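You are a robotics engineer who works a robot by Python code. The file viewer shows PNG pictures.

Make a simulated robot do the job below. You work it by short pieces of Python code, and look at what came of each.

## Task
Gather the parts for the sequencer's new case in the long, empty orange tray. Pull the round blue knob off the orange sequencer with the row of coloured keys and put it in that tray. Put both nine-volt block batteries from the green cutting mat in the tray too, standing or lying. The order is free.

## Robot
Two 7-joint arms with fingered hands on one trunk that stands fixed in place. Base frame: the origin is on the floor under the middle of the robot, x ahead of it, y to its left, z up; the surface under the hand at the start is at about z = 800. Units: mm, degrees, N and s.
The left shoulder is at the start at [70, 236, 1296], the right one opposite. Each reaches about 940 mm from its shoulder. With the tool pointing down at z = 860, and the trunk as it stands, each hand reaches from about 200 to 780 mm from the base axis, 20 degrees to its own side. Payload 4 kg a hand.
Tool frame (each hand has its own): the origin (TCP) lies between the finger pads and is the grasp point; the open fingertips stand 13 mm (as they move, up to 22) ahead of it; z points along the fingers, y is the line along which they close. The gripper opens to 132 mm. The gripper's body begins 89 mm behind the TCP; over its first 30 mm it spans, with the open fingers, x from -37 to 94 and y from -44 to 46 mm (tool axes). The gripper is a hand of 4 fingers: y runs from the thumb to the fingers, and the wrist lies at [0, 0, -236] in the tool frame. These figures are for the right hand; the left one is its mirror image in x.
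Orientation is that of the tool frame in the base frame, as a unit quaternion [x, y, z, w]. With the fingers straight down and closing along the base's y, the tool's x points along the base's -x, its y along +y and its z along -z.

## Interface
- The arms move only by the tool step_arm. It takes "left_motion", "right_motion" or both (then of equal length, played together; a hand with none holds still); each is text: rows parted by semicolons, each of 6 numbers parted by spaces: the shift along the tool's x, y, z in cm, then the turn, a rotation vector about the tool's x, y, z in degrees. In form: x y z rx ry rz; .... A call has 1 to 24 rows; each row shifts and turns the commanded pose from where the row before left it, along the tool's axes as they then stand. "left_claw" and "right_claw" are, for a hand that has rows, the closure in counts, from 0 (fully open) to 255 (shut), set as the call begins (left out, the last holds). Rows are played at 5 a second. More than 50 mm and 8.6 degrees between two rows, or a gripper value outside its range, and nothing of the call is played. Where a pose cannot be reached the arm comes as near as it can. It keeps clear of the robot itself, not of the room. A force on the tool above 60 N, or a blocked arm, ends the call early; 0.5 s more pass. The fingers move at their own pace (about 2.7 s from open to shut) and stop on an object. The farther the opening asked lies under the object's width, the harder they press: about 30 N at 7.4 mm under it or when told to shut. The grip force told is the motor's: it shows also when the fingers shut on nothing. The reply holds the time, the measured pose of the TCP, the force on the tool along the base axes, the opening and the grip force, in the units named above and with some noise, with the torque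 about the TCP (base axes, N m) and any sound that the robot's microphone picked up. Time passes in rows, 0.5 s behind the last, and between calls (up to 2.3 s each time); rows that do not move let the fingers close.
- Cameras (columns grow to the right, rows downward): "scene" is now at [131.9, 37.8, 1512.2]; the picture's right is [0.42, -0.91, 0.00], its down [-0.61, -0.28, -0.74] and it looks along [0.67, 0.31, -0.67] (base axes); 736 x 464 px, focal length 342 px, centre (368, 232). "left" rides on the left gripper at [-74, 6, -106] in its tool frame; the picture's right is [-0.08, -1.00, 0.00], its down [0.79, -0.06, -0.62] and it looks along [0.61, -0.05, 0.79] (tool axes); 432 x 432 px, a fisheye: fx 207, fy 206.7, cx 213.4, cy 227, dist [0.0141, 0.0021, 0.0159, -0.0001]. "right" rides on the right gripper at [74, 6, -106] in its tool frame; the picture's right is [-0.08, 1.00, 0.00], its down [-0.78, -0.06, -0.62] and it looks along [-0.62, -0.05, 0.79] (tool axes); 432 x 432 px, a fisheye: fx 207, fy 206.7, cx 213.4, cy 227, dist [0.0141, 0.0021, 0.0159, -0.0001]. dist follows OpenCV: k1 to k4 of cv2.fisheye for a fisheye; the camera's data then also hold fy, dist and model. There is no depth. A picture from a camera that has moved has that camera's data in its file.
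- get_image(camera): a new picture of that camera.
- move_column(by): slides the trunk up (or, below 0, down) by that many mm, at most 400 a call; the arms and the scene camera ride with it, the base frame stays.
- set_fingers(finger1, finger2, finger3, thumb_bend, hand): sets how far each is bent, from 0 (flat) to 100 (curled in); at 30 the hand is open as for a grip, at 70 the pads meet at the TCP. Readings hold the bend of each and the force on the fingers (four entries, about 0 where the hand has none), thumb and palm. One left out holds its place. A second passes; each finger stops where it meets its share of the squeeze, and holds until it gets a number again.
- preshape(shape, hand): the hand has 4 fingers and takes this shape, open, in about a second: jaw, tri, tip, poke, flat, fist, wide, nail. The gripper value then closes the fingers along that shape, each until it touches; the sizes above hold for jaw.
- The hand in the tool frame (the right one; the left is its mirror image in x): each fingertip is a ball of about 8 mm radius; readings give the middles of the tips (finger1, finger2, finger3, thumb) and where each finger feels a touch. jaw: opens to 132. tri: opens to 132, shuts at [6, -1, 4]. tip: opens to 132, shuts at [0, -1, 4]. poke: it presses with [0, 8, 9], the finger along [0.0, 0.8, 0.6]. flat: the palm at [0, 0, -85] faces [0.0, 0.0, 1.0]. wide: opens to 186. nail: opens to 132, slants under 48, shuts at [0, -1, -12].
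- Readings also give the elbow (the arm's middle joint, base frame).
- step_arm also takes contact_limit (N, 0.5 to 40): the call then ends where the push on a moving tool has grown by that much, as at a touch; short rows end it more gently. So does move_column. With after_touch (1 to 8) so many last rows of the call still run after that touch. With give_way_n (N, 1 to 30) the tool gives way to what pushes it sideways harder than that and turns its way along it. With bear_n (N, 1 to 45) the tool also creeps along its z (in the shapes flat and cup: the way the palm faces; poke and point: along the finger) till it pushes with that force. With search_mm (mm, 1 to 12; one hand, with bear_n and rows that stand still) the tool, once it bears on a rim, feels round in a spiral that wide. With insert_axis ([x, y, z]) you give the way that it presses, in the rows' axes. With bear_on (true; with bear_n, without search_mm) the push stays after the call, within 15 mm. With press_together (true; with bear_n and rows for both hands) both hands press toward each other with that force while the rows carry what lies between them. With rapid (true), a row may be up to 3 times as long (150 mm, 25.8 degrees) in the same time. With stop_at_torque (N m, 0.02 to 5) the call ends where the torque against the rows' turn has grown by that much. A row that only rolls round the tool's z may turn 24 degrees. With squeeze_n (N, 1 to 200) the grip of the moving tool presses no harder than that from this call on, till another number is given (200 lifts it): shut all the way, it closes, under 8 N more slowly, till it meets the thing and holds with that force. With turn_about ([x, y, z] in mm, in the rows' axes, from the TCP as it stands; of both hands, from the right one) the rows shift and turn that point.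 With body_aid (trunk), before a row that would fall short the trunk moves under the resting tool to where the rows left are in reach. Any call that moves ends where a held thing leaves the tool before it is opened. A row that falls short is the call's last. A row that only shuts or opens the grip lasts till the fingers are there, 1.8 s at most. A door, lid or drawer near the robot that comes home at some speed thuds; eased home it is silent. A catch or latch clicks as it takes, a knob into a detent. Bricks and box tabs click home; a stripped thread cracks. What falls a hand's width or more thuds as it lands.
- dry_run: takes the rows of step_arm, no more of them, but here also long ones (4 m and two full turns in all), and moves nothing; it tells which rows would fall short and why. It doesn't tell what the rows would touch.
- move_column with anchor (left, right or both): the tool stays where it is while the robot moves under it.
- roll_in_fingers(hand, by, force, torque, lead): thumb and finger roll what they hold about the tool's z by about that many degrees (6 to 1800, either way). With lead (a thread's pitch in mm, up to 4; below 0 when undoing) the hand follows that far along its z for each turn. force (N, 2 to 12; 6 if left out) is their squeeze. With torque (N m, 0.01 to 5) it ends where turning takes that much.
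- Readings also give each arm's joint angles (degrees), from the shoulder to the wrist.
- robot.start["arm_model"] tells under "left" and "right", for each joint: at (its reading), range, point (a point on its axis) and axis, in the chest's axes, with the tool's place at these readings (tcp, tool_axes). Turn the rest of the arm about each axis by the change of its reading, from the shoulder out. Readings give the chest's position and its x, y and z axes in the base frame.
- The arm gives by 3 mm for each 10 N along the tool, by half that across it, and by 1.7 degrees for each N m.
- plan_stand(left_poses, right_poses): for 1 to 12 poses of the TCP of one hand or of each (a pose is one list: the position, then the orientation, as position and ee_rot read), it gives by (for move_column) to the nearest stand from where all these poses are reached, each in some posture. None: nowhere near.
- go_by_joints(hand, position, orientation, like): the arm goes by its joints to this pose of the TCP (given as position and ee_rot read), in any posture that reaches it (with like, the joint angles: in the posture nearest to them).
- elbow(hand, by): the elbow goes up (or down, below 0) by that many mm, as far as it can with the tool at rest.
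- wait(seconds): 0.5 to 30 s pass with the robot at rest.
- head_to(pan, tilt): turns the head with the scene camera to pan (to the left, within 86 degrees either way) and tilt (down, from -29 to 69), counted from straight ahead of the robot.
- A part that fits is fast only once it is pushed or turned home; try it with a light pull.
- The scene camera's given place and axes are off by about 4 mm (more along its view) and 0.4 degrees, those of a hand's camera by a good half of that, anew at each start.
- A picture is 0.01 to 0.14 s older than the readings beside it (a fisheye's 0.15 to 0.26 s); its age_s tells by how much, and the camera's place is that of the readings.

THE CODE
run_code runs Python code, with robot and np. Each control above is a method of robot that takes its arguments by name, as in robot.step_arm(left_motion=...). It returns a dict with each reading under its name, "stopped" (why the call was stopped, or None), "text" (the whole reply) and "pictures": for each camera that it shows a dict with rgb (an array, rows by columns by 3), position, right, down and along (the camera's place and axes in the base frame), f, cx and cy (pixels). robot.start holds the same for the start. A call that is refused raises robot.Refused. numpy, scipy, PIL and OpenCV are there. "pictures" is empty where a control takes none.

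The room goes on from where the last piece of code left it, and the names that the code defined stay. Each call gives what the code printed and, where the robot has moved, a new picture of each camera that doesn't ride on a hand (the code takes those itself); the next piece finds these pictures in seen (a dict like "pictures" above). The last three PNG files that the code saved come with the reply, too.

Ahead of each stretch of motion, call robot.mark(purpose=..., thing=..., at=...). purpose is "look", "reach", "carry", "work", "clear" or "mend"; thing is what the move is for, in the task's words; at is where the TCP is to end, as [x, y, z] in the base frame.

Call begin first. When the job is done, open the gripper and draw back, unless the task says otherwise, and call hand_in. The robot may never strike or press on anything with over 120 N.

Request:
begin()

```text
The code runs in /workdir/runs/start0.
t: 0.0
left_position: [422.6, 396.6, 1047.1]
left_ee_rot: [0.0, 1.0, -0.001, 0.0]
left_wrist_force: [-0.2, 0.6, -0.7]
left_wrist_torque: [0.03, 0.01, -0.02]
left_finger_gap: 131.9
left_gripper_force: 0.2
left_shape: jaw
left_bend: [30.0, 30.0, 30.0, 30.0]
left_finger forces: [0.0, 0.0, 0.0, 0.0, 0.0, 0.0]
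left_fingertips: [[-22.5, 73.7, 4.5], [-0.4, 74.0, 4.9], [22.6, 73.7, 5.3], [-0.1, -76.2, 4.2]]
left_joint angles: [-23.7, 124.4, 15.7, 122.2, -62.8, 19.8, -131.0]
left_elbow: [177.7, 517.3, 1469.6]
right_position: [559.5, 14.2, 1123.5]
right_ee_rot: [0.0, 1.0, 0.0, -0.001]
right_wrist_force: [0.4, 0.2, -0.4]
right_wrist_torque: [0.05, 0.0, 0.01]
right_finger_gap: 131.9
right_gripper_force: 0.1
right_shape: jaw
right_bend: [30.0, 30.0, 30.0, 30.0]
right_finger forces: [0.0, 0.0, 0.0, 0.0, 0.0, 0.0]
right_fingertips: [[22.6, 74.7, 4.8], [0.0, 72.8, 4.5], [-22.5, 73.7, 5.2], [-0.2, -74.5, 4.2]]
right_joint angles: [116.3, 2.9, -105.4, 75.2, -83.7, 28.8, 70.4]
right_elbow: [383.0, -222.6, 1440.2]
trunk travel left (down, up): [-775.0, 165.0]
chest position: [3.7, 2.5, 1295.0]
chest axes: [[1.0, 0.0, -0.0034], [0.0, 1.0, -0.0017], [0.0034, 0.0017, 1.0]]
head pan, tilt: [24.7, 42.2]
at 0 s; pictures: scene
```

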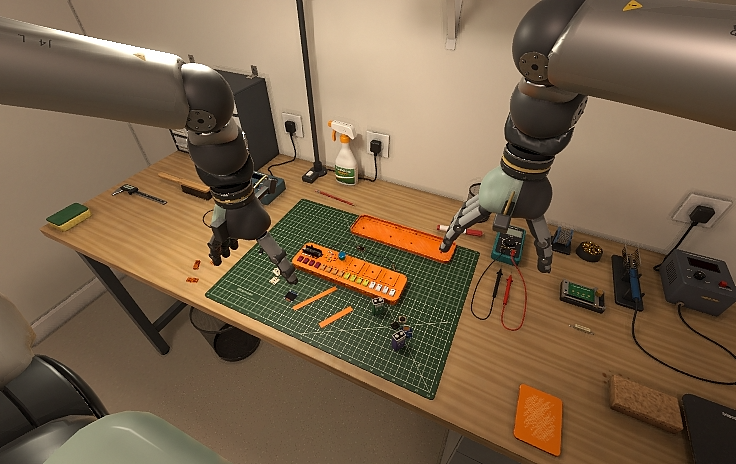

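```python
from PIL import Image
import cv2
print(robot.start.keys())
print(robot.start['arm_model'])
P={}
for c in ['scene','left','right']:
    r=robot.get_image(camera=c)
    p=r['pictures'][c]; P[c]=p
    print(c,{k:v for k,v in p.items() if k!='rgb'})
def crop(p,x0,y0,x1,y1,s,name):
    im=Image.fromarray(p['rgb']).crop((x0,y0,x1,y1)).resize((int((x1-x0)*s),int((y1-y0)*s)),Image.LANCZOS); im.save(name)
crop(P['scene'],240,190,490,390,5,'s.png')
crop(P['left'],0,0,432,432,2,'l.png')
crop(P['right'],0,0,432,432,2,'r.png')
```

```text
dict_keys(['stopped', 'text', 't', 'left_position', 'left_ee_rot', 'left_wrist_force', 'left_wrist_torque', 'left_finger_gap', 'left_gripper_force', 'left_shape', 'left_bend', 'left_finger forces', 'left_fingertips', 'left_joint angles', 'left_elbow', 'right_position', 'right_ee_rot', 'right_wrist_force', 'right_wrist_torque', 'right_finger_gap', 'right_gripper_force', 'right_shape', 'right_bend', 'right_finger forces', 'right_fingertips', 'right_joint angles', 'right_elbow', 'trunk travel left (down, up)', 'chest position', 'chest axes', 'head pan, tilt', 'pictures', 'arm_model'])
{'left': {'at': [-23.66, 124.41, 15.73, 122.19, -62.77, 19.82, -130.96], 'range': [[-66.0, 170.0], [-23.0, 147.0], [-147.0, 147.0], [2.0, 144.0], [-84.0, 84.0], [-115.0, 115.0], [-172.0, 172.0]], 'point': [[65.6, 160.1, 0.8], [65.6, 233.3, 0.9], [89.0, 319.2, 55.1], [174.2, 514.8, 175.9], [393.4, 374.9, 66.8], [413.9, 392.5, -6.8], [414.2, 392.7, -61.8]], 'axis': [[0.0, -1.0, -0.0017], [0.9173, 0.0007, -0.3981], [-0.225, -0.8241, -0.5198], [-0.0675, 0.5454, -0.8355], [-0.7082, -0.616, -0.3449], [-0.6557, 0.755, -0.0019], [-0.0059, -0.0026, 1.0]], 'slides': [False, False, False, False, False, False, False], 'tcp': [415.3, 393.1, -243.2], 'tool_axes': [[-1.0, -0.0002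, -0.0059], [-0.0002, 1.0, 0.0026], [0.0059, 0.0026, -1.0]]}, 'right': {'at': [116.3, 2.86, -105.35, 75.16, -83.68, 28.77, 70.37], 'range': [[-66.0, 170.0], [-23.0, 147.0], [-147.0, 147.0], [2.0, 144.0], [-84.0, 84.0], [-115.0, 115.0], [-172.0, 172.0]], 'point': [[65.6, -164.5, 0.2], [65.6, -237.7, 0.1], [158.7, -243.0, 46.5], [381.1, -225.0, 148.1], [514.7, 23.0, 137.4], [550.7, 10.4, 68.8], [551.0, 10.5, 13.8]], 'axis': [[0.0, -1.0, -0.0017], [0.4461, 0.0015, -0.895], [0.8939, -0.0506, 0.4454], [-0.4184, 0.263, 0.8694], [0.8228, -0.2957, 0.4854], [0.3363, 0.9417, 0.0036], [0.0057, 0.0018, -1.0]], 'slides': [False, False, False, False, False, False, False], 'tcp': [552.0, 10.9, -167.6], 'tool_axes': [[-1.0, 0.0004, -0.0057], [0.0004, 1.0, 0.0018], [0.0057, 0.0018, -1.0]]}}
scene {'position': array([ 131.9,   37.8, 1512.2]), 'right': array([ 4.181e-01, -9.084e-01,  1.000e-04]), 'down': array([-0.6125, -0.282 , -0.7384]), 'along': array([ 0.6708,  0.3087, -0.6743]), 'f': 342.0, 'cx': 368.0, 'cy': 232.0, 'age_s': 0.103}
left {'position': array([ 496.5,  403.2, 1154.4]), 'right': array([ 7.72e-02, -9.97e-01,  7.00e-04]), 'down': array([-0.7835, -0.0601,  0.6184]), 'along': array([-0.6165, -0.0483, -0.7858]), 'f': 207.0, 'cx': 213.4, 'cy': 227.0, 'fy': 206.7, 'dist': array([ 0.0141,  0.0021,  0.0159, -0.0001]), 'model': 'fisheye', 'age_s': 0.185}
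right {'position': array([ 486.9,   19.2, 1229.6]), 'right': array([ 0.0769,  0.9971, -0.0026]), 'down': array([ 0.7856, -0.0589,  0.6159]), 'along': array([ 0.614 , -0.0495, -0.7878]), 'f': 207.0, 'cx': 213.4, 'cy': 227.0, 'fy': 206.7, 'dist': array([ 0.0141,  0.0021,  0.0159, -0.0001]), 'model': 'fisheye', 'age_s': 0.242}
at 0 s; pictures: s.png, l.png, r.png
```

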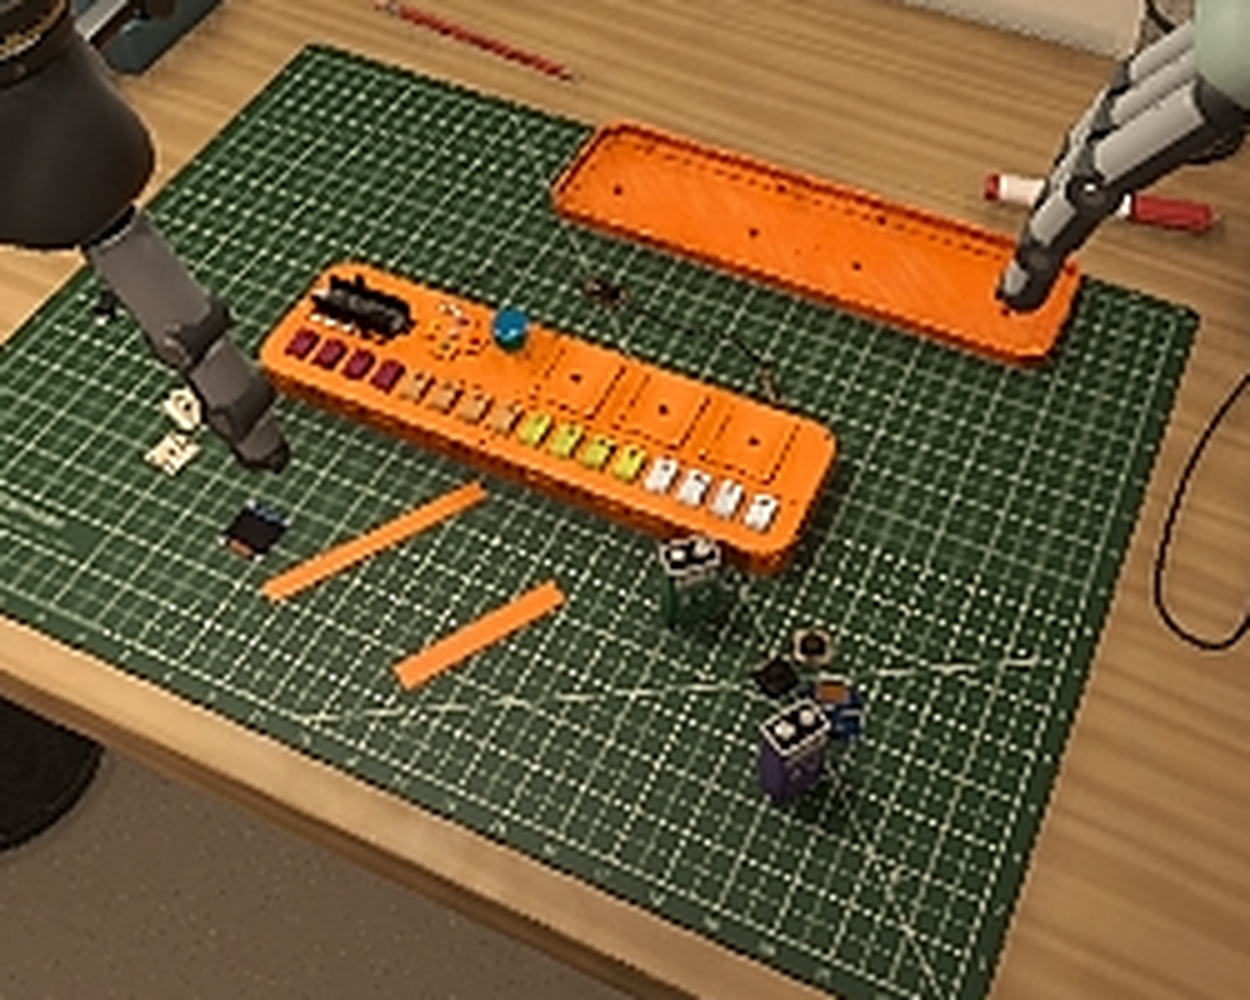

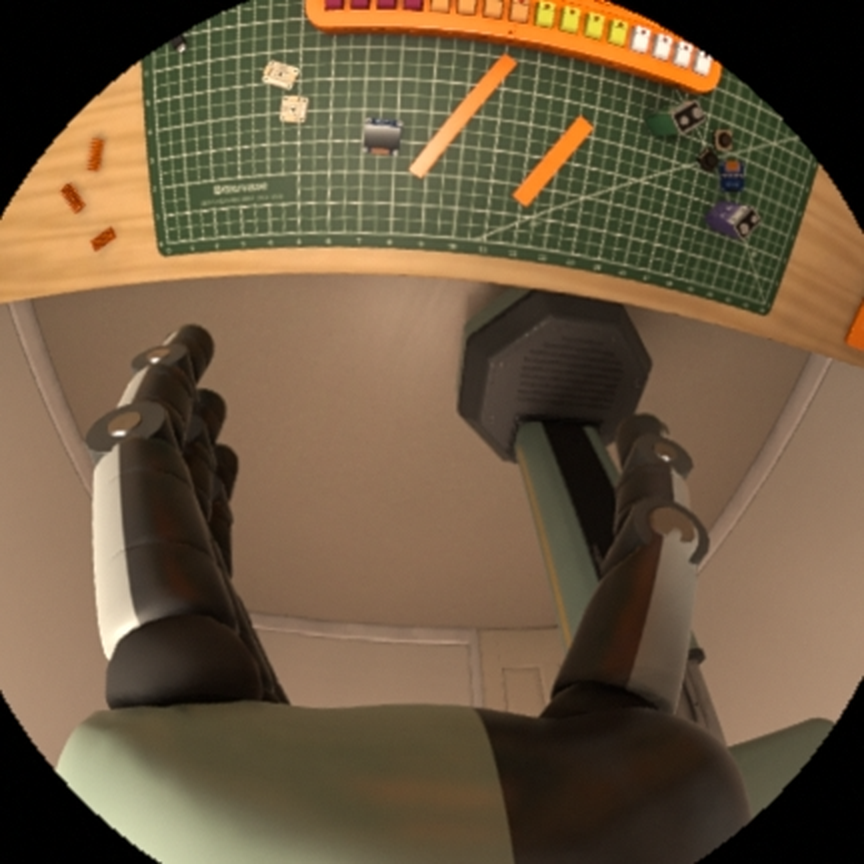

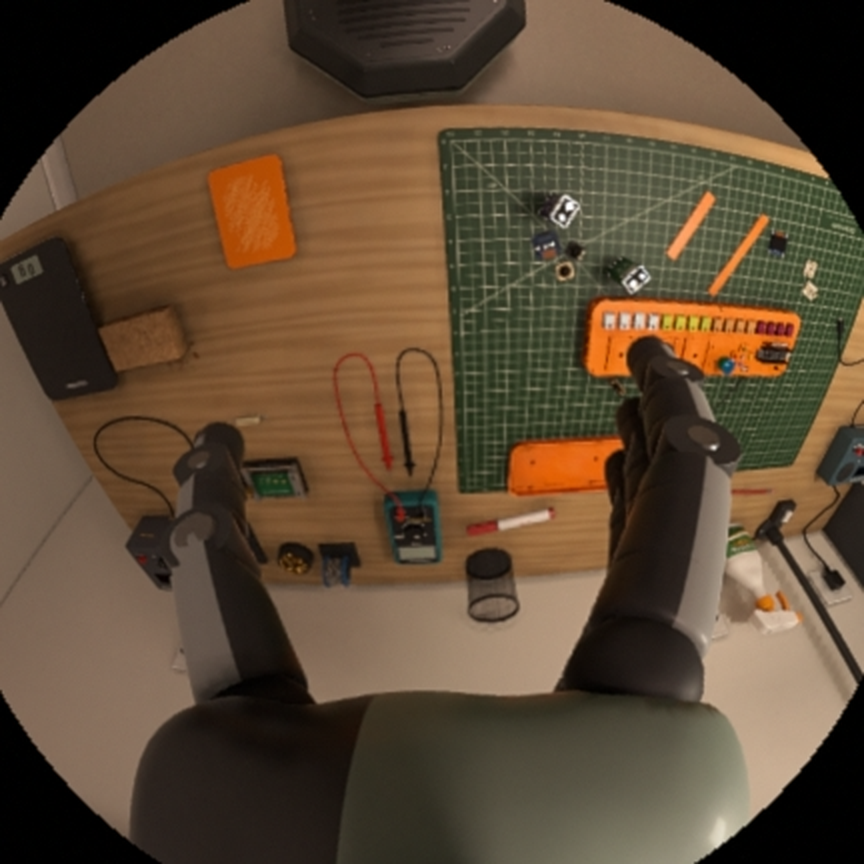

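```python
from scipy.spatial.transform import Rotation as Rot
from PIL import ImageDraw
def ray(p,u,v):
    if p.get('model')=='fisheye':
        K=np.array([[p['f'],0,p['cx']],[0,p['fy'],p['cy']],[0,0,1.]])
        x=(u-p['cx'])/p['f']; y=(v-p['cy'])/p['fy']; td=np.hypot(x,y); th=td
        k=p['dist']
        for i in range(20):
            f=th*(1+k[0]*th**2+k[1]*th**4+k[2]*th**6+k[3]*th**8)-td
            df=1+3*k[0]*th**2+5*k[1]*th**4+7*k[2]*th**6+9*k[3]*th**8
            th-=f/df
        s=np.sin(th)/max(td,1e-9)
        d=np.array([x*s,y*s,np.cos(th)])
    else:
        d=np.array([(u-p['cx'])/p['f'],(v-p['cy'])/p['f'],1.])
    d=d[0]*p['right']+d[1]*p['down']+d[2]*p['along']
    return np.array(p['position'],float),d/np.linalg.norm(d)
def proj(p,X):
    d=np.array(X,float)-p['position']; x,y,z=d@p['right'],d@p['down'],d@p['along']
    if p.get('model')=='fisheye':
        r=np.hypot(x,y); th=np.arctan2(r,z); k=p['dist']
        td=th*(1+k[0]*th**2+k[1]*th**4+k[2]*th**6+k[3]*th**8)
        return np.array([p['cx']+p['f']*td*x/r,p['cy']+p['fy']*td*y/r])
    return np.array([p['cx']+p['f']*x/z,p['cy']+p['f']*y/z])
def onz(p,u,v,z):
    o,d=ray(p,u,v); return o+d*(z-o[2])/d[2]
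def tri(obs):
    A=np.zeros((3,3));b=np.zeros(3)
    for p,u,v in obs:
        o,d=ray(p,u,v); M=np.eye(3)-np.outer(d,d); A+=M;b+=M@o
    X=np.linalg.solve(A,b)
    return X,[np.round(proj(p,X)-[u,v],1) for p,u,v in obs]
def zoom(p,x0,y0,x1,y1,s,name,step=10,pts=None,gain=1.0):
    rgb=np.clip(255*(p['rgb']/255.)**(1/gain),0,255).astype(np.uint8)
    im=Image.fromarray(rgb).crop((x0,y0,x1,y1)).resize((int((x1-x0)*s),int((y1-y0)*s)),Image.BICUBIC)
    d=ImageDraw.Draw(im)
    for u in range((x0//step+1)*step,x1,step):
        X=(u-x0+.5)*s; d.line([(X,0),(X,8)],fill=(0,255,255)); d.text((X+2,8),str(u),fill=(0,255,255))
    for v in range((y0//step+1)*step,y1,step):
        Y=(v-y0+.5)*s; d.line([(0,Y),(8,Y)],fill=(0,255,255)); d.text((10,Y-5),str(v),fill=(0,255,255))
    if pts is not None:
        for X in pts:
            u,v=proj(p,X); a=(u-x0+.5)*s;b=(v-y0+.5)*s
            d.ellipse([a-2,b-2,a+2,b+2],fill=(255,0,255))
    im.save(name); return im
def avg(c,n=6):
    ps=[robot.get_image(camera=c)['pictures'][c] for i in range(n)]
    p=dict(ps[-1]); p['rgb']=np.mean([q['rgb'] for q in ps],axis=0).round().astype(np.uint8)
    for k in ['position','right','down','along']: p[k]=np.mean([q[k] for q in ps],axis=0)
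    return p
P0={c:avg(c) for c in ['scene','left','right']}
zoom(P0['scene'],325,240,425,360,10,'s.png',gain=1.3)
zoom(P0['left'],310,20,400,130,10,'l.png',gain=1.3)
zoom(P0['right'],255,85,405,200,8,'r.png',gain=1.3)
```

```text
at 0 s; pictures: s.png, l.png, r.png
```

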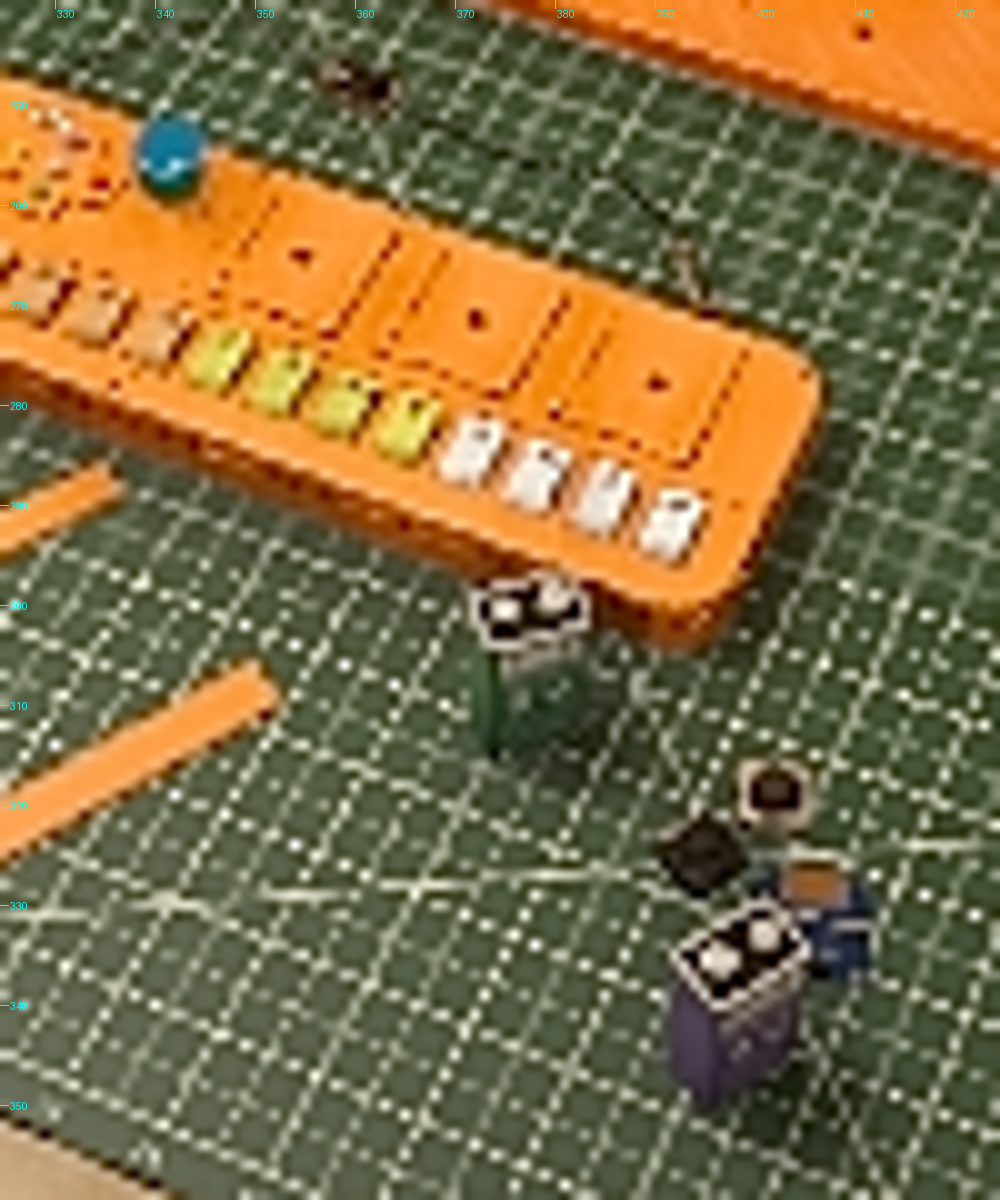

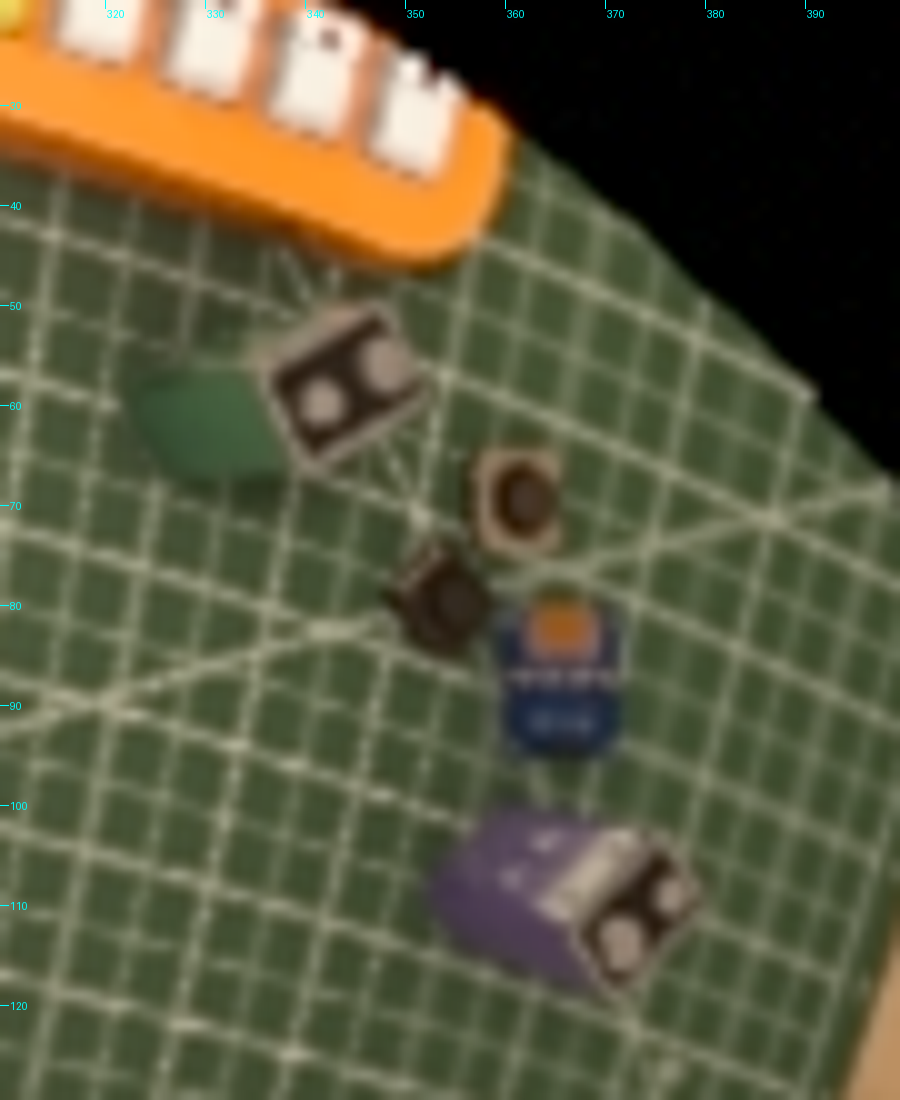

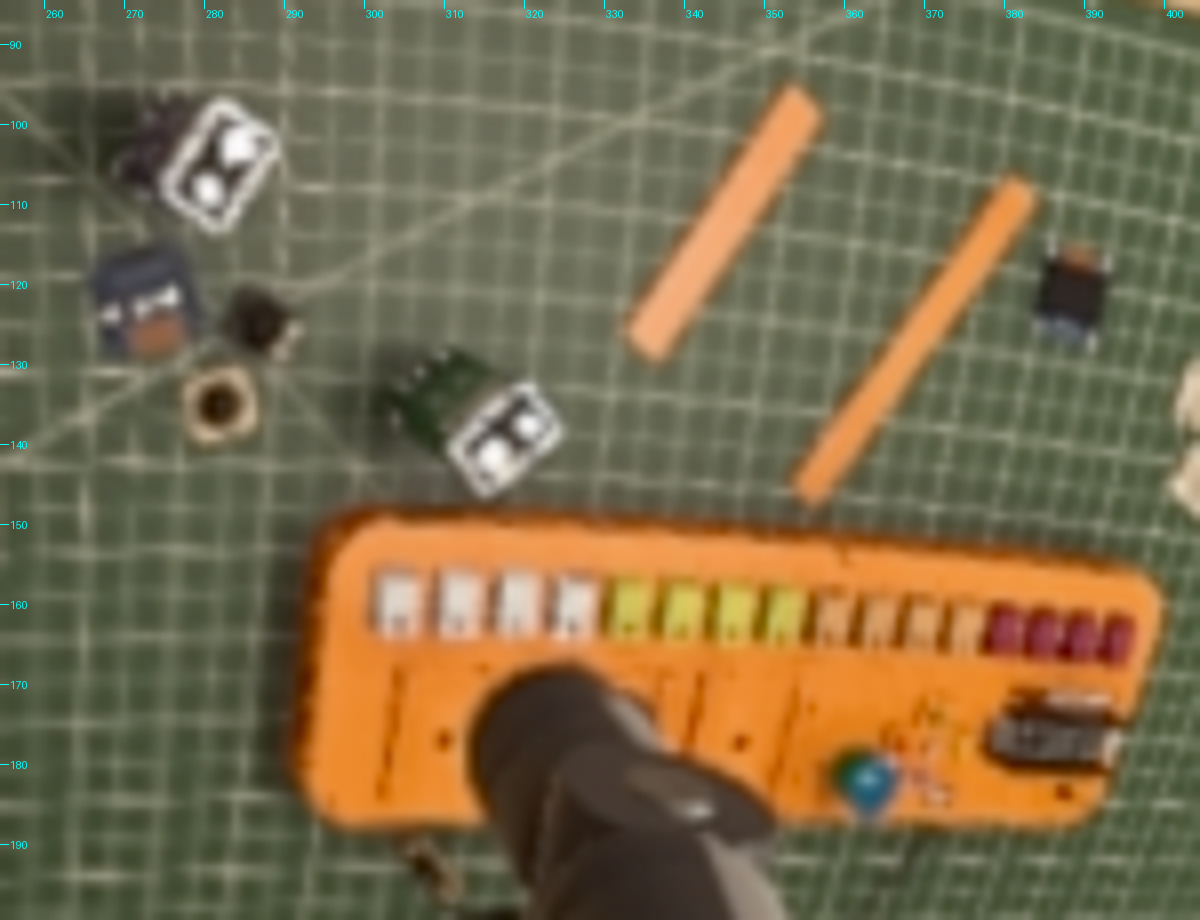

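```python
np.set_printoptions(precision=1,suppress=True)
S,L,R=P0['scene'],P0['left'],P0['right']
for n,o in dict(p1=[(S,396.3,335.5),(L,371.5,113.7),(R,284.25,102.6)],p2=[(S,401,332.8),(L,376.6,108.8),(R,280.5,108.1)],
 g1=[(S,375.1,300.5),(L,341.5,59.8),(R,320.4,137.5)],g2=[(S,379.8,299.1),(L,348.1,56.1),(R,316.25,141.4)],
 knob=[(S,341.6,254.3),(R,363.25,182.5)], btn=[(S,402,318.3),(L,361.3,69.3),(R,281.8,135.1)],
 hole1=[(S,390.3,277.9),(R,310.1,177)],hole3=[(S,354.7,265),(R,347,177.2)],
 cross=[(S,341.2,329.3),(R,334,99.5)]).items():
    print(n,tri(o))
    if len(o)==3: print('   LR',tri(o[1:]))
zoom(S,280,195,480,330,6,'s.png',gain=1.2)
zoom(R,230,190,330,270,10,'r.png',gain=1.2)
zoom(R,340,150,410,200,16,'r2.png',gain=1.0)
```

```text
p1 (array([513.5, 144.7, 849.7]), [array([0.7, 1.2]), array([ 0.5, -0.7]), array([1.5, 0.1])])
   LR (array([513. , 142.8, 846.7]), [array([ 0.1, -0.4]), array([-0. , -0.4])])
p2 (array([524.1, 137.7, 850.1]), [array([0.8, 1.1]), array([ 0.3, -0.5]), array([1.5, 0.2])])
   LR (array([523.8, 135.7, 847.5]), [array([ 0.1, -0.2]), array([-0. , -0.2])])
g1 (array([578. , 223.8, 848.9]), [array([0.3, 1.3]), array([ 0.6, -1. ]), array([1.1, 0.4])])
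   LR (array([577.5, 222.7, 845.9]), [array([ 0.1, -0.3]), array([-0. , -0.2])])
g2 (array([586.3, 215. , 849.9]), [array([0.5, 1.1]), array([ 0.4, -0.7]), array([1.1, 0.4])])
   LR (array([586.1, 213.7, 847.3]), [array([ 0.1, -0.2]), array([-0. , -0.1])])
knob (array([683.5, 369.5, 841.7]), [array([0.2, 1.3]), array([0.8, 1.2])])
btn (array([586.2, 155.9, 806.6]), [array([0.6, 1.4]), array([ 0.6, -0.7]), array([1.4, 0.4])])
   LR (array([585.9, 154. , 802.7]), [array([ 0.1, -0.2]), array([-0. , -0.2])])
hole1 (array([677.5, 224.2, 824.7]), [array([0.3, 0.7]), array([0.7, 0.6])])
hole3 (array([677.9, 327.5, 824.6]), [array([0.3, 1.1]), array([0.8, 1. ])])
cross (array([502.4, 275.1, 800.8]), [array([0.9, 1.5]), array([1.6, 1. ])])
at 0 s; pictures: s.png, r.png, r2.png
```

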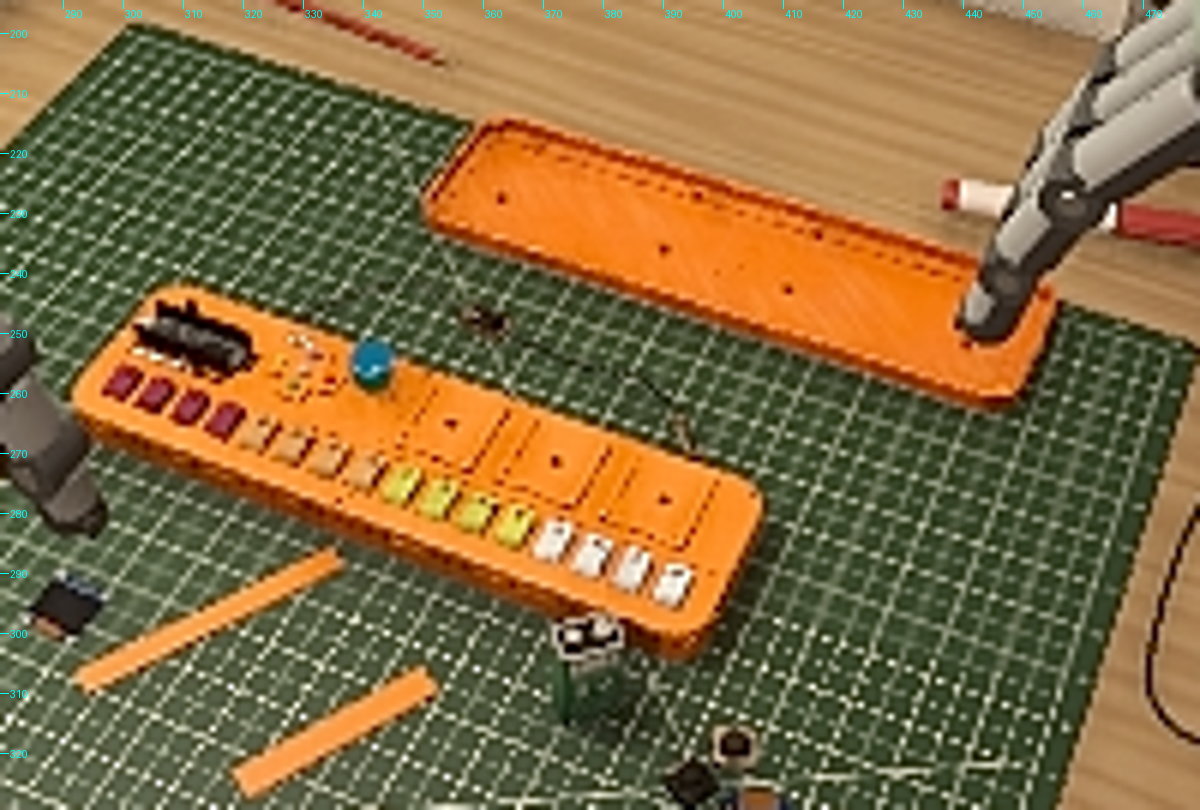

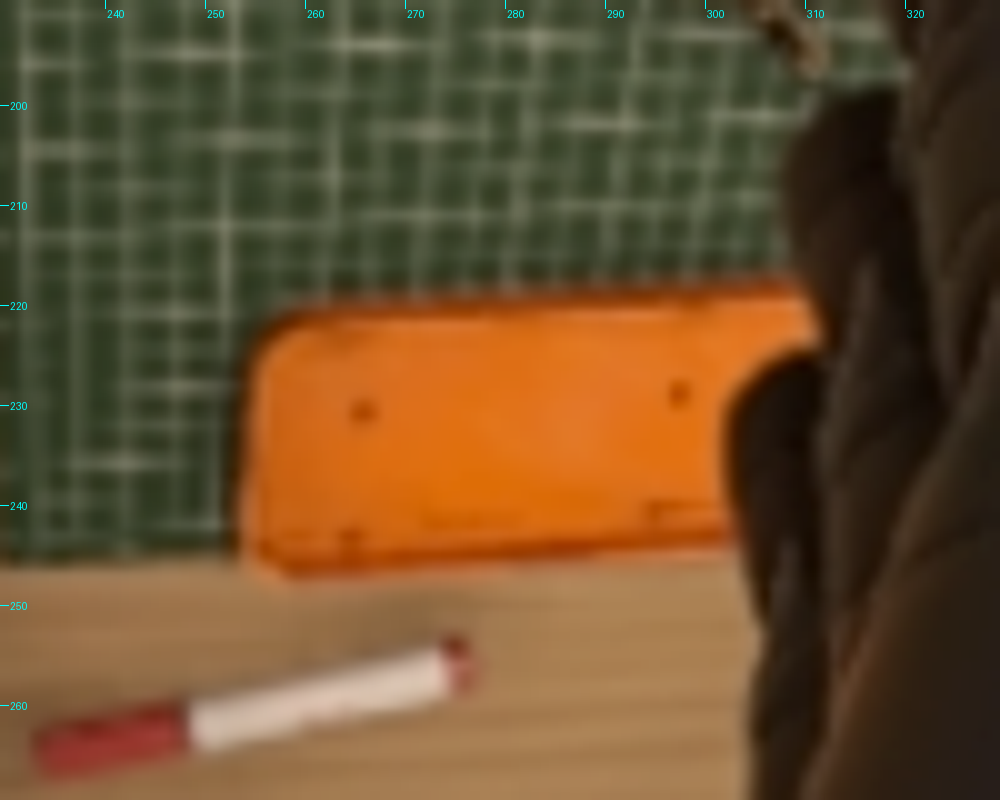

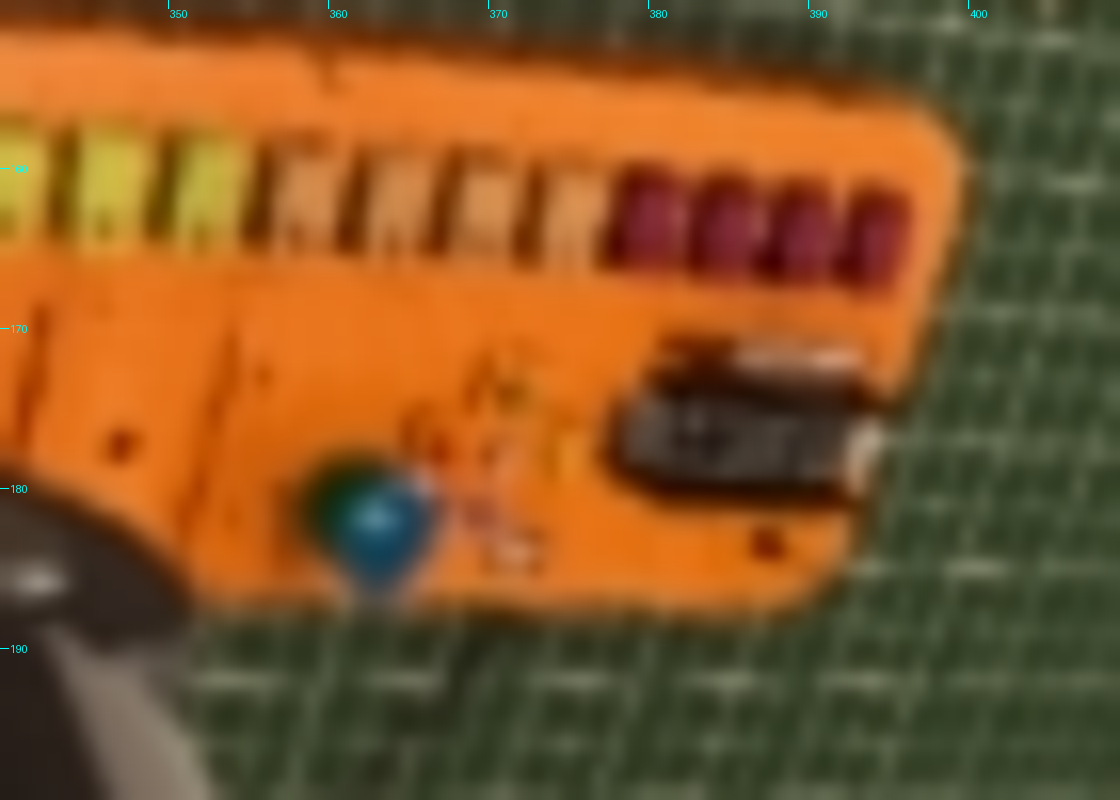

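```python
def projN(p,X):
    d=X-p['position']; x,y,z=d@p['right'],d@p['down'],d@p['along']
    if p.get('model')=='fisheye':
        r=np.hypot(x,y); th=np.arctan2(r,z); k=p['dist']
        td=th*(1+k[0]*th**2+k[1]*th**4+k[2]*th**6+k[3]*th**8)
        return p['cx']+p['f']*td*x/r,p['cy']+p['fy']*td*y/r
    return p['cx']+p['f']*x/z,p['cy']+p['f']*y/z
def top(p,x0,x1,y0,y1,z,s,name=None,step=20,gain=1.2,pts=None):
    xs=x1-(np.arange(int((x1-x0)*s))+.5)/s; ys=y1-(np.arange(int((y1-y0)*s))+.5)/s
    X=np.stack([np.repeat(xs[:,None],len(ys),1),np.repeat(ys[None],len(xs),0),np.full((len(xs),len(ys)),z)],-1)
    u,v=projN(p,X)
    rgb=np.clip(255*(p['rgb']/255.)**(1/gain),0,255).astype(np.uint8)
    im=Image.fromarray(cv2.remap(rgb,u.astype(np.float32),v.astype(np.float32),cv2.INTER_CUBIC))
    d=ImageDraw.Draw(im)
    for x in range((x0//step+1)*step,x1,step):
        Y=(x1-x)*s; d.line([(0,Y),(8,Y)],fill=(0,255,255)); d.text((10,Y-5),str(x),fill=(0,255,255))
    for y in range((y0//step+1)*step,y1,step):
        Xp=(y1-y)*s; d.line([(Xp,0),(Xp,8)],fill=(0,255,255)); d.text((Xp-8,10),str(y),fill=(0,255,255))
    if pts is not None:
        for q in pts:
            a=(y1-q[1])*s;b=(x1-q[0])*s; d.ellipse([a-2,b-2,a+2,b+2],fill=(255,0,255))
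    if name: im.save(name)
    return im
print(tri([(S,410.9,242.7),(R,297.4,228.9)]))
top(S,440,960,60,560,804,2.2,'s.png')
top(R,590,730,160,520,822,3.5,'r.png')
top(S,590,730,160,520,824,3.5,'r2.png')
```

```text
(array([844.4, 225.4, 804.3]), [array([0.1, 0.6]), array([0.3, 0.5])])
at 0 s; pictures: s.png, r.png, r2.png
```

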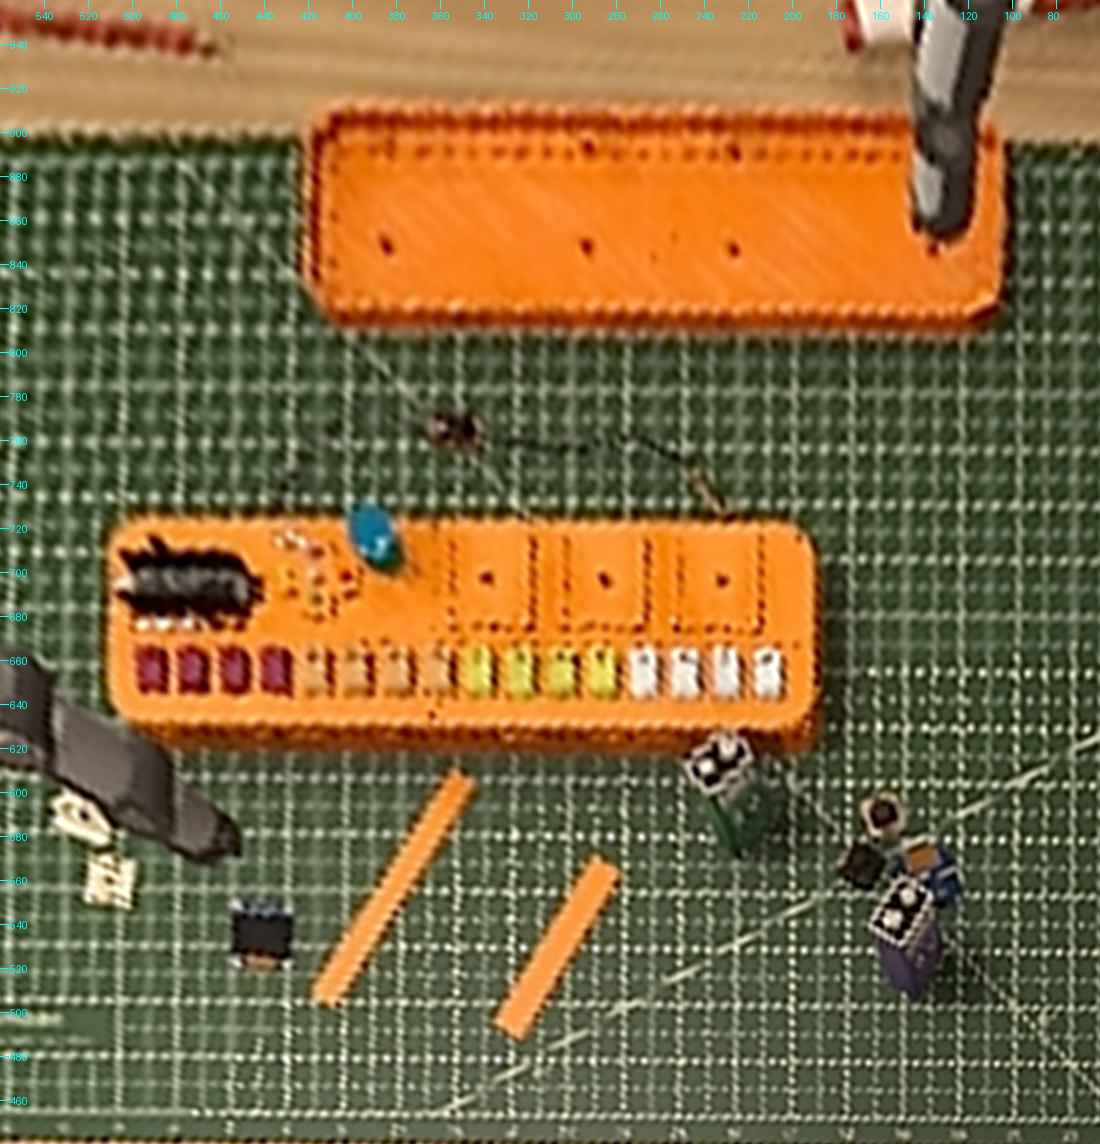

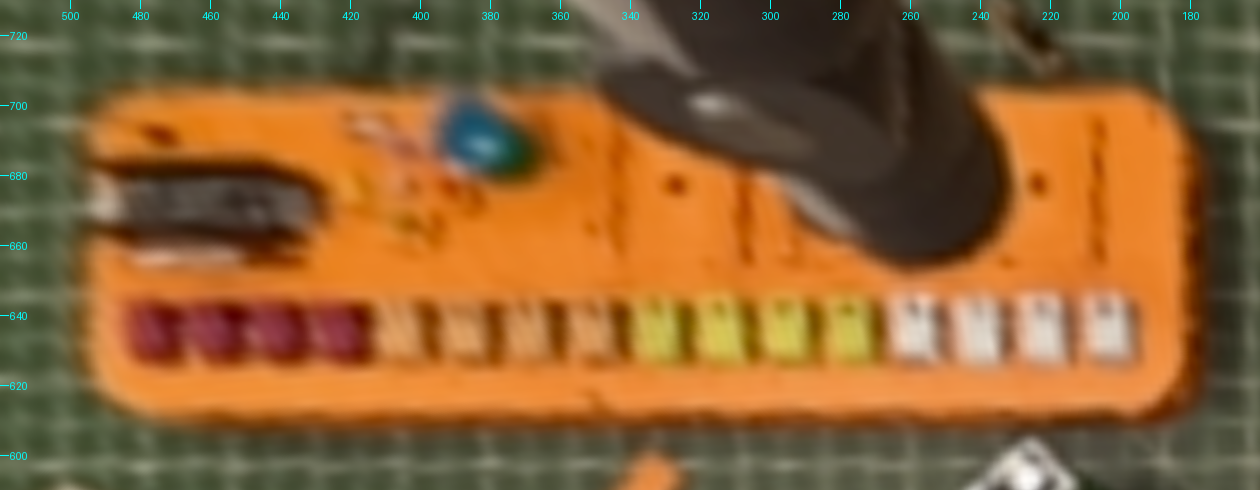

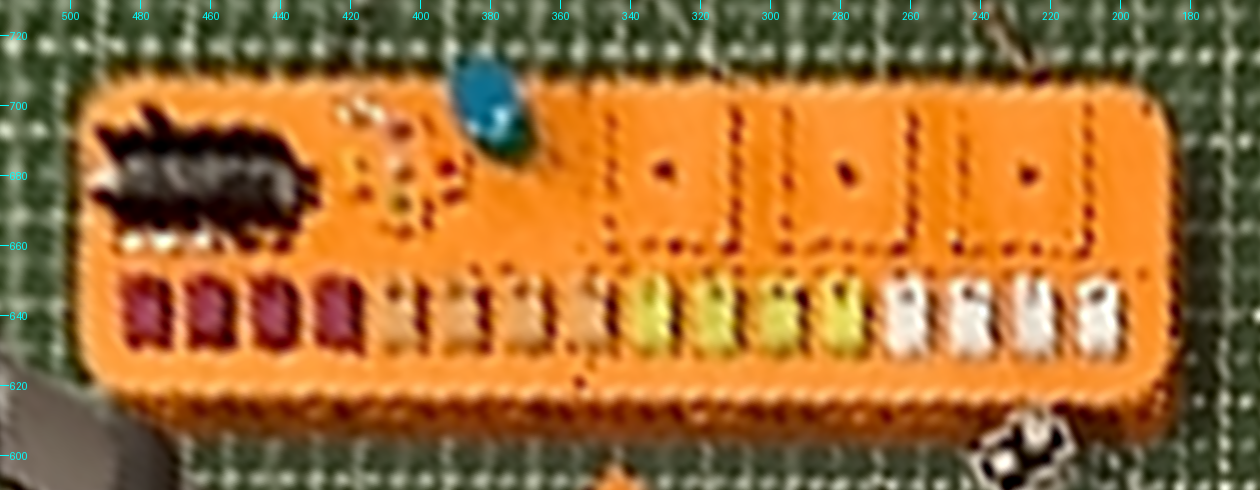

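```python
from scipy.optimize import least_squares
AM=robot.start['arm_model']
def fk(h,q,full=False):
    m=AM[h]; Rm=np.eye(3); t=np.zeros(3); pts=[]
    for i in range(7):
        a=np.array(m['axis'][i]);a=a/np.linalg.norm(a); p=np.array(m['point'][i])
        pts.append(Rm@p+t)
        Ri=Rot.from_rotvec(a*np.radians(q[i]-m['at'][i])).as_matrix()
        t=Rm@(p-Ri@p)+t; Rm=Rm@Ri
    T=Rm@np.array(m['tcp'])+t; A=Rm@np.array(m['tool_axes']).T
    return (T,A,pts) if full else (T,A)
CH=np.array(robot.start['chest position']); CA=np.array(robot.start['chest axes']).T
for h in ['left','right']:
    T,A=fk(h,AM[h]['at']); print(h,CH+CA@T,robot.start[h+'_position'])
def ik(h,pos,Rm,q0,dz=0,w=0.02):
    lo,hi=np.array(AM[h]['range']).T
    def f(q):
        T,A=fk(h,q); T=CH+[0,0,dz]+CA@T; A=CA@A
        return np.r_[T-pos,np.degrees(Rot.from_matrix(A.T@Rm).as_rotvec())*3,w*(q-q0)]
    s=least_squares(f,np.clip(q0,lo+1.1,hi-1.1),bounds=(lo+1,hi-1))
    return s.x,np.linalg.norm(s.fun[:3]),np.linalg.norm(s.fun[3:6])/3
R0=Rot.from_quat([0,1,0,0]).as_matrix()
def ori(head,tilt,roll=0):
    # fingers lean forward by tilt along heading; roll about tool z
    return Rot.from_euler('z',head,degrees=True).as_matrix()@Rot.from_euler('y',-tilt,degrees=True).as_matrix()@R0@Rot.from_euler('z',roll,degrees=True).as_matrix()
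print(np.round(ori(0,35),2).tolist())
def pose(p,Rm): return [float(x) for x in p]+[float(x) for x in Rot.from_matrix(Rm).as_quat()]
for dz in [0,-100,-150,-200]:
  for tilt in [25,32,40]:
    q=np.array(AM['left']['at']); out=[]
    for p,hd in [([582,218,835],-46),([850,280,838],-5),([518,140,835],-34),([850,220,838],-5),([683,369,834],-45),([850,340,816],0)]:
        q,e,ea=ik('left',np.array(p),ori(hd,tilt),q,dz); out.append((round(e),round(ea),q.round().astype(int).tolist()))
    print(dz,tilt); [print('   ',o) for o in out]
```

```text
left [ 418.2  395.2 1049.7] [422.6, 396.6, 1047.1]
right [ 555.1   13.1 1125.5] [559.5, 14.2, 1123.5]
[[-0.82, 0.0, 0.57], [0.0, 1.0, 0.0], [-0.57, 0.0, -0.82]]
0 25
    (42, 2, [-65, 146, 16, 106, -3, -1, -163])
    (167, 14, [-65, 146, 22, 86, -7, -1, -129])
    (54, 6, [-65, 146, 22, 119, -8, -14, -149])
    (180, 16, [-65, 146, 25, 89, -8, -2, -129])
    (62, 8, [-65, 146, 6, 87, 3, 10, -164])
    (174, 13, [-65, 146, 17, 84, -6, 0, -125])
0 32
    (42, 2, [-65, 146, 13, 107, 3, -3, -164])
    (166, 10, [-65, 146, 21, 87, -5, -3, -130])
    (54, 5, [-65, 146, 19, 120, -2, -17, -152])
    (179, 12, [-65, 146, 24, 90, -6, -5, -130])
    (62, 9, [-65, 146, 4, 88, 8, 8, -163])
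    (173, 8, [-65, 146, 16, 85, -4, -3, -126])
0 40
    (45, 5, [-65, 146, 9, 107, 11, -5, -166])
    (165, 6, [-65, 146, 20, 88, -3, -6, -130])
    (57, 7, [-65, 146, 16, 121, 4, -20, -155])
    (179, 9, [-65, 146, 24, 91, -4, -8, -130])
    (65, 11, [-65, 146, 1, 89, 15, 6, -161])
    (173, 5, [-65, 146, 15, 86, -2, -6, -126])
-100 25
    (0, 0, [-61, 140, 29, 107, -21, 4, -164])
    (102, 15, [-65, 146, 29, 81, -13, 3, -131])
    (0, 0, [-63, 146, 37, 122, -29, -15, -138])
    (116, 18, [-65, 146, 32, 85, -14, 1, -130])
    (0, 0, [-65, 146, 11, 75, 0, 30, -164])
    (106, 14, [-65, 146, 23, 78, -11, 4, -127])
-100 32
    (0, 0, [-61, 135, 28, 109, -14, 1, -168])
    (99, 11, [-65, 146, 27, 82, -10, 0, -131])
    (0, 0, [-61, 146, 29, 125, -17, -22, -143])
    (114, 14, [-65, 146, 31, 86, -11, -3, -131])
    (0, 0, [-65, 146, 4, 76, 15, 26, -159])
    (103, 10, [-65, 146, 22, 80, -9, 0, -127])
-100 40
    (0, 0, [-60, 135, 19, 110, 2, -2, -171])
    (97, 7, [-65, 146, 26, 83, -7, -4, -132])
    (0, 0, [-61, 144, 22, 127, -1, -30, -152])
    (112, 10, [-65, 146, 30, 87, -9, -6, -132])
    (5, 1, [-65, 142, 3, 79, 22, 21, -160])
    (101, 6, [-65, 146, 21, 81, -6, -4, -127])
-150 25
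    (0, 0, [-54, 139, 30, 109, -25, 8, -162])
    (75, 16, [-65, 146, 33, 77, -18, 6, -133])
    (0, 0, [-54, 146, 37, 125, -32, -10, -135])
    (89, 18, [-65, 146, 37, 82, -18, 3, -132])
    (0, 0, [-59, 142, 17, 78, -11, 32, -169])
    (77, 14, [-65, 146, 27, 75, -15, 7, -129])
-150 32
    (0, 0, [-54, 133, 28, 112, -19, 4, -166])
    (71, 12, [-65, 146, 32, 79, -15, 2, -133])
    (0, 0, [-52, 145, 30, 128, -21, -18, -138])
    (86, 14, [-65, 146, 36, 83, -16, -1, -132])
    (0, 0, [-59, 137, 17, 80, -5, 30, -170])
    (73, 11, [-65, 146, 26, 76, -12, 3, -129])
-150 40
    (0, 0, [-54, 129, 24, 114, -9, 1, -171])
    (67, 8, [-65, 146, 30, 80, -11, -3, -133])
    (0, 0, [-54, 140, 26, 131, -11, -26, -147])
    (83, 11, [-65, 146, 34, 85, -12, -5, -132])
    (0, 0, [-60, 133, 16, 82, 4, 27, -171])
    (70, 7, [-65, 146, 24, 78, -9, -2, -128])
-200 25
    (0, 0, [-47, 138, 31, 111, -29, 13, -160])
    (54, 15, [-65, 146, 40, 74, -25, 9, -136])
    (0, 0, [-48, 144, 40, 126, -37, -4, -132])
    (68, 18, [-65, 146, 43, 79, -25, 5, -134])
    (0, 0, [-53, 141, 18, 79, -17, 35, -171])
    (54, 14, [-65, 146, 33, 71, -22, 10, -132])
-200 32
    (0, 0, [-47, 132, 29, 114, -24, 8, -164])
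    (48, 11, [-65, 146, 38, 75, -22, 5, -135])
    (0, 0, [-47, 140, 37, 130, -31, -12, -136])
    (63, 14, [-65, 146, 42, 80, -22, 1, -134])
    (0, 0, [-53, 137, 17, 82, -10, 32, -171])
    (48, 10, [-65, 146, 32, 72, -19, 6, -131])
-200 40
    (0, 0, [-47, 126, 27, 116, -17, 4, -169])
    (42, 8, [-65, 146, 36, 77, -17, 0, -135])
    (0, 0, [-48, 135, 32, 134, -22, -21, -143])
    (58, 11, [-65, 146, 40, 82, -18, -4, -134])
    (0, 0, [-53, 132, 16, 84, -1, 30, -171])
    (42, 7, [-65, 146, 30, 75, -14, 0, -130])
at 0 s; pictures: none, as the robot has not moved
```

```python
rng=np.random.default_rng(0)
def margin(h,q):
    lo,hi=np.array(AM[h]['range']).T; return np.min(np.minimum(q-lo,hi-q))
def sols(h,p,Rm,dz,n=25):
    lo,hi=np.array(AM[h]['range']).T; out=[]
    for i in range(n):
        q0=lo+(hi-lo)*rng.uniform(.15,.85,7)
        q,e,ea=ik(h,np.array(p,float),Rm,q0,dz,w=0.003)
        if e<1 and ea<.5: out.append(q)
    out.sort(key=lambda q:-margin(h,q)); return out
for dz in [0,-100,-200]:
  for tilt in [25,35]:
    print(dz,tilt)
    for p,hd in [([582,218,835],-46),([850,280,838],-5),([683,369,834],-45),([850,340,816],0)]:
        s=sols('left',p,ori(hd,tilt),dz,12)
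        print('  ',p,len(s),[q.round().astype(int).tolist() for q in s[:2]])
```

```text
0 25
   [582, 218, 835] 6 [[35, 42, -37, 91, -72, -29, 152], [17, -12, 13, 96, 42, -98, -7]]
   [850, 280, 838] 0 []
   [683, 369, 834] 10 [[67, 45, -80, 54, -56, 7, 141], [40, 4, 43, 59, -42, -88, 49]]
   [850, 340, 816] 0 []
0 35
   [582, 218, 835] 7 [[46, 56, -67, 97, -43, -13, 156], [52, 58, -76, 98, -39, -11, 158]]
   [850, 280, 838] 11 [[54, 7, -1, 27, -14, -45, 95], [55, -1, 21, 28, 8, -47, 61]]
   [683, 369, 834] 5 [[41, -1, 57, 62, -38, -88, 35], [47, 43, -39, 53, -63, -5, 121]]
   [850, 340, 816] 0 []
-100 25
   [582, 218, 835] 9 [[20, -12, 14, 107, 14, -111, 20], [116, -18, 144, 104, 56, -6, -125]]
   [850, 280, 838] 11 [[63, 5, 4, 29, -9, -68, 88], [64, 6, 2, 28, -14, -67, 93]]
   [683, 369, 834] 11 [[82, 51, -89, 65, -61, 10, 151], [78, 51, -83, 64, -64, 8, 148]]
   [850, 340, 816] 5 [[69, 7, 10, 14, 4, -59, 75], [69, 8, 5, 14, -5, -59, 85]]
-100 35
   [582, 218, 835] 7 [[32, 47, -26, 104, -75, -22, 158], [19, -11, 13, 108, 44, -110, -8]]
   [850, 280, 838] 9 [[52, 8, 0, 46, -24, -62, 105], [52, 7, 2, 47, -20, -63, 100]]
   [683, 369, 834] 11 [[71, 57, -78, 70, -54, 11, 147], [75, 58, -84, 71, -51, 13, 150]]
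   [850, 340, 816] 10 [[56, 16, -10, 37, -31, -52, 119], [53, 11, 3, 41, -18, -59, 100]]
-200 25
   [582, 218, 835] 3 [[-42, 146, 19, 111, -17, 14, -155], [-42, 146, 19, 111, -17, 14, -155]]
   [850, 280, 838] 10 [[66, 3, 6, 40, -4, -82, 83], [79, -4, 22, 21, 46, -66, 32]]
   [683, 369, 834] 3 [[87, 52, -79, 66, -76, 7, 150], [105, -2, 115, 64, 82, 0, -105]]
   [850, 340, 816] 9 [[74, 2, 17, 24, 34, -69, 46], [76, 2, 20, 21, 37, -66, 41]]
-200 35
   [582, 218, 835] 1 [[122, 59, -133, 114, -35, 4, -171]]
   [850, 280, 838] 12 [[56, 4, 7, 56, -17, -77, 94], [56, -1, 10, 56, 10, -78, 67]]
   [683, 369, 834] 7 [[71, 56, -57, 71, -74, 4, 146], [69, 56, -53, 71, -75, 3, 145]]
   [850, 340, 816] 9 [[55, 6, 10, 53, -9, -74, 87], [59, -1, 18, 50, 27, -71, 49]]
at 0 s; pictures: none, as the robot has not moved
```

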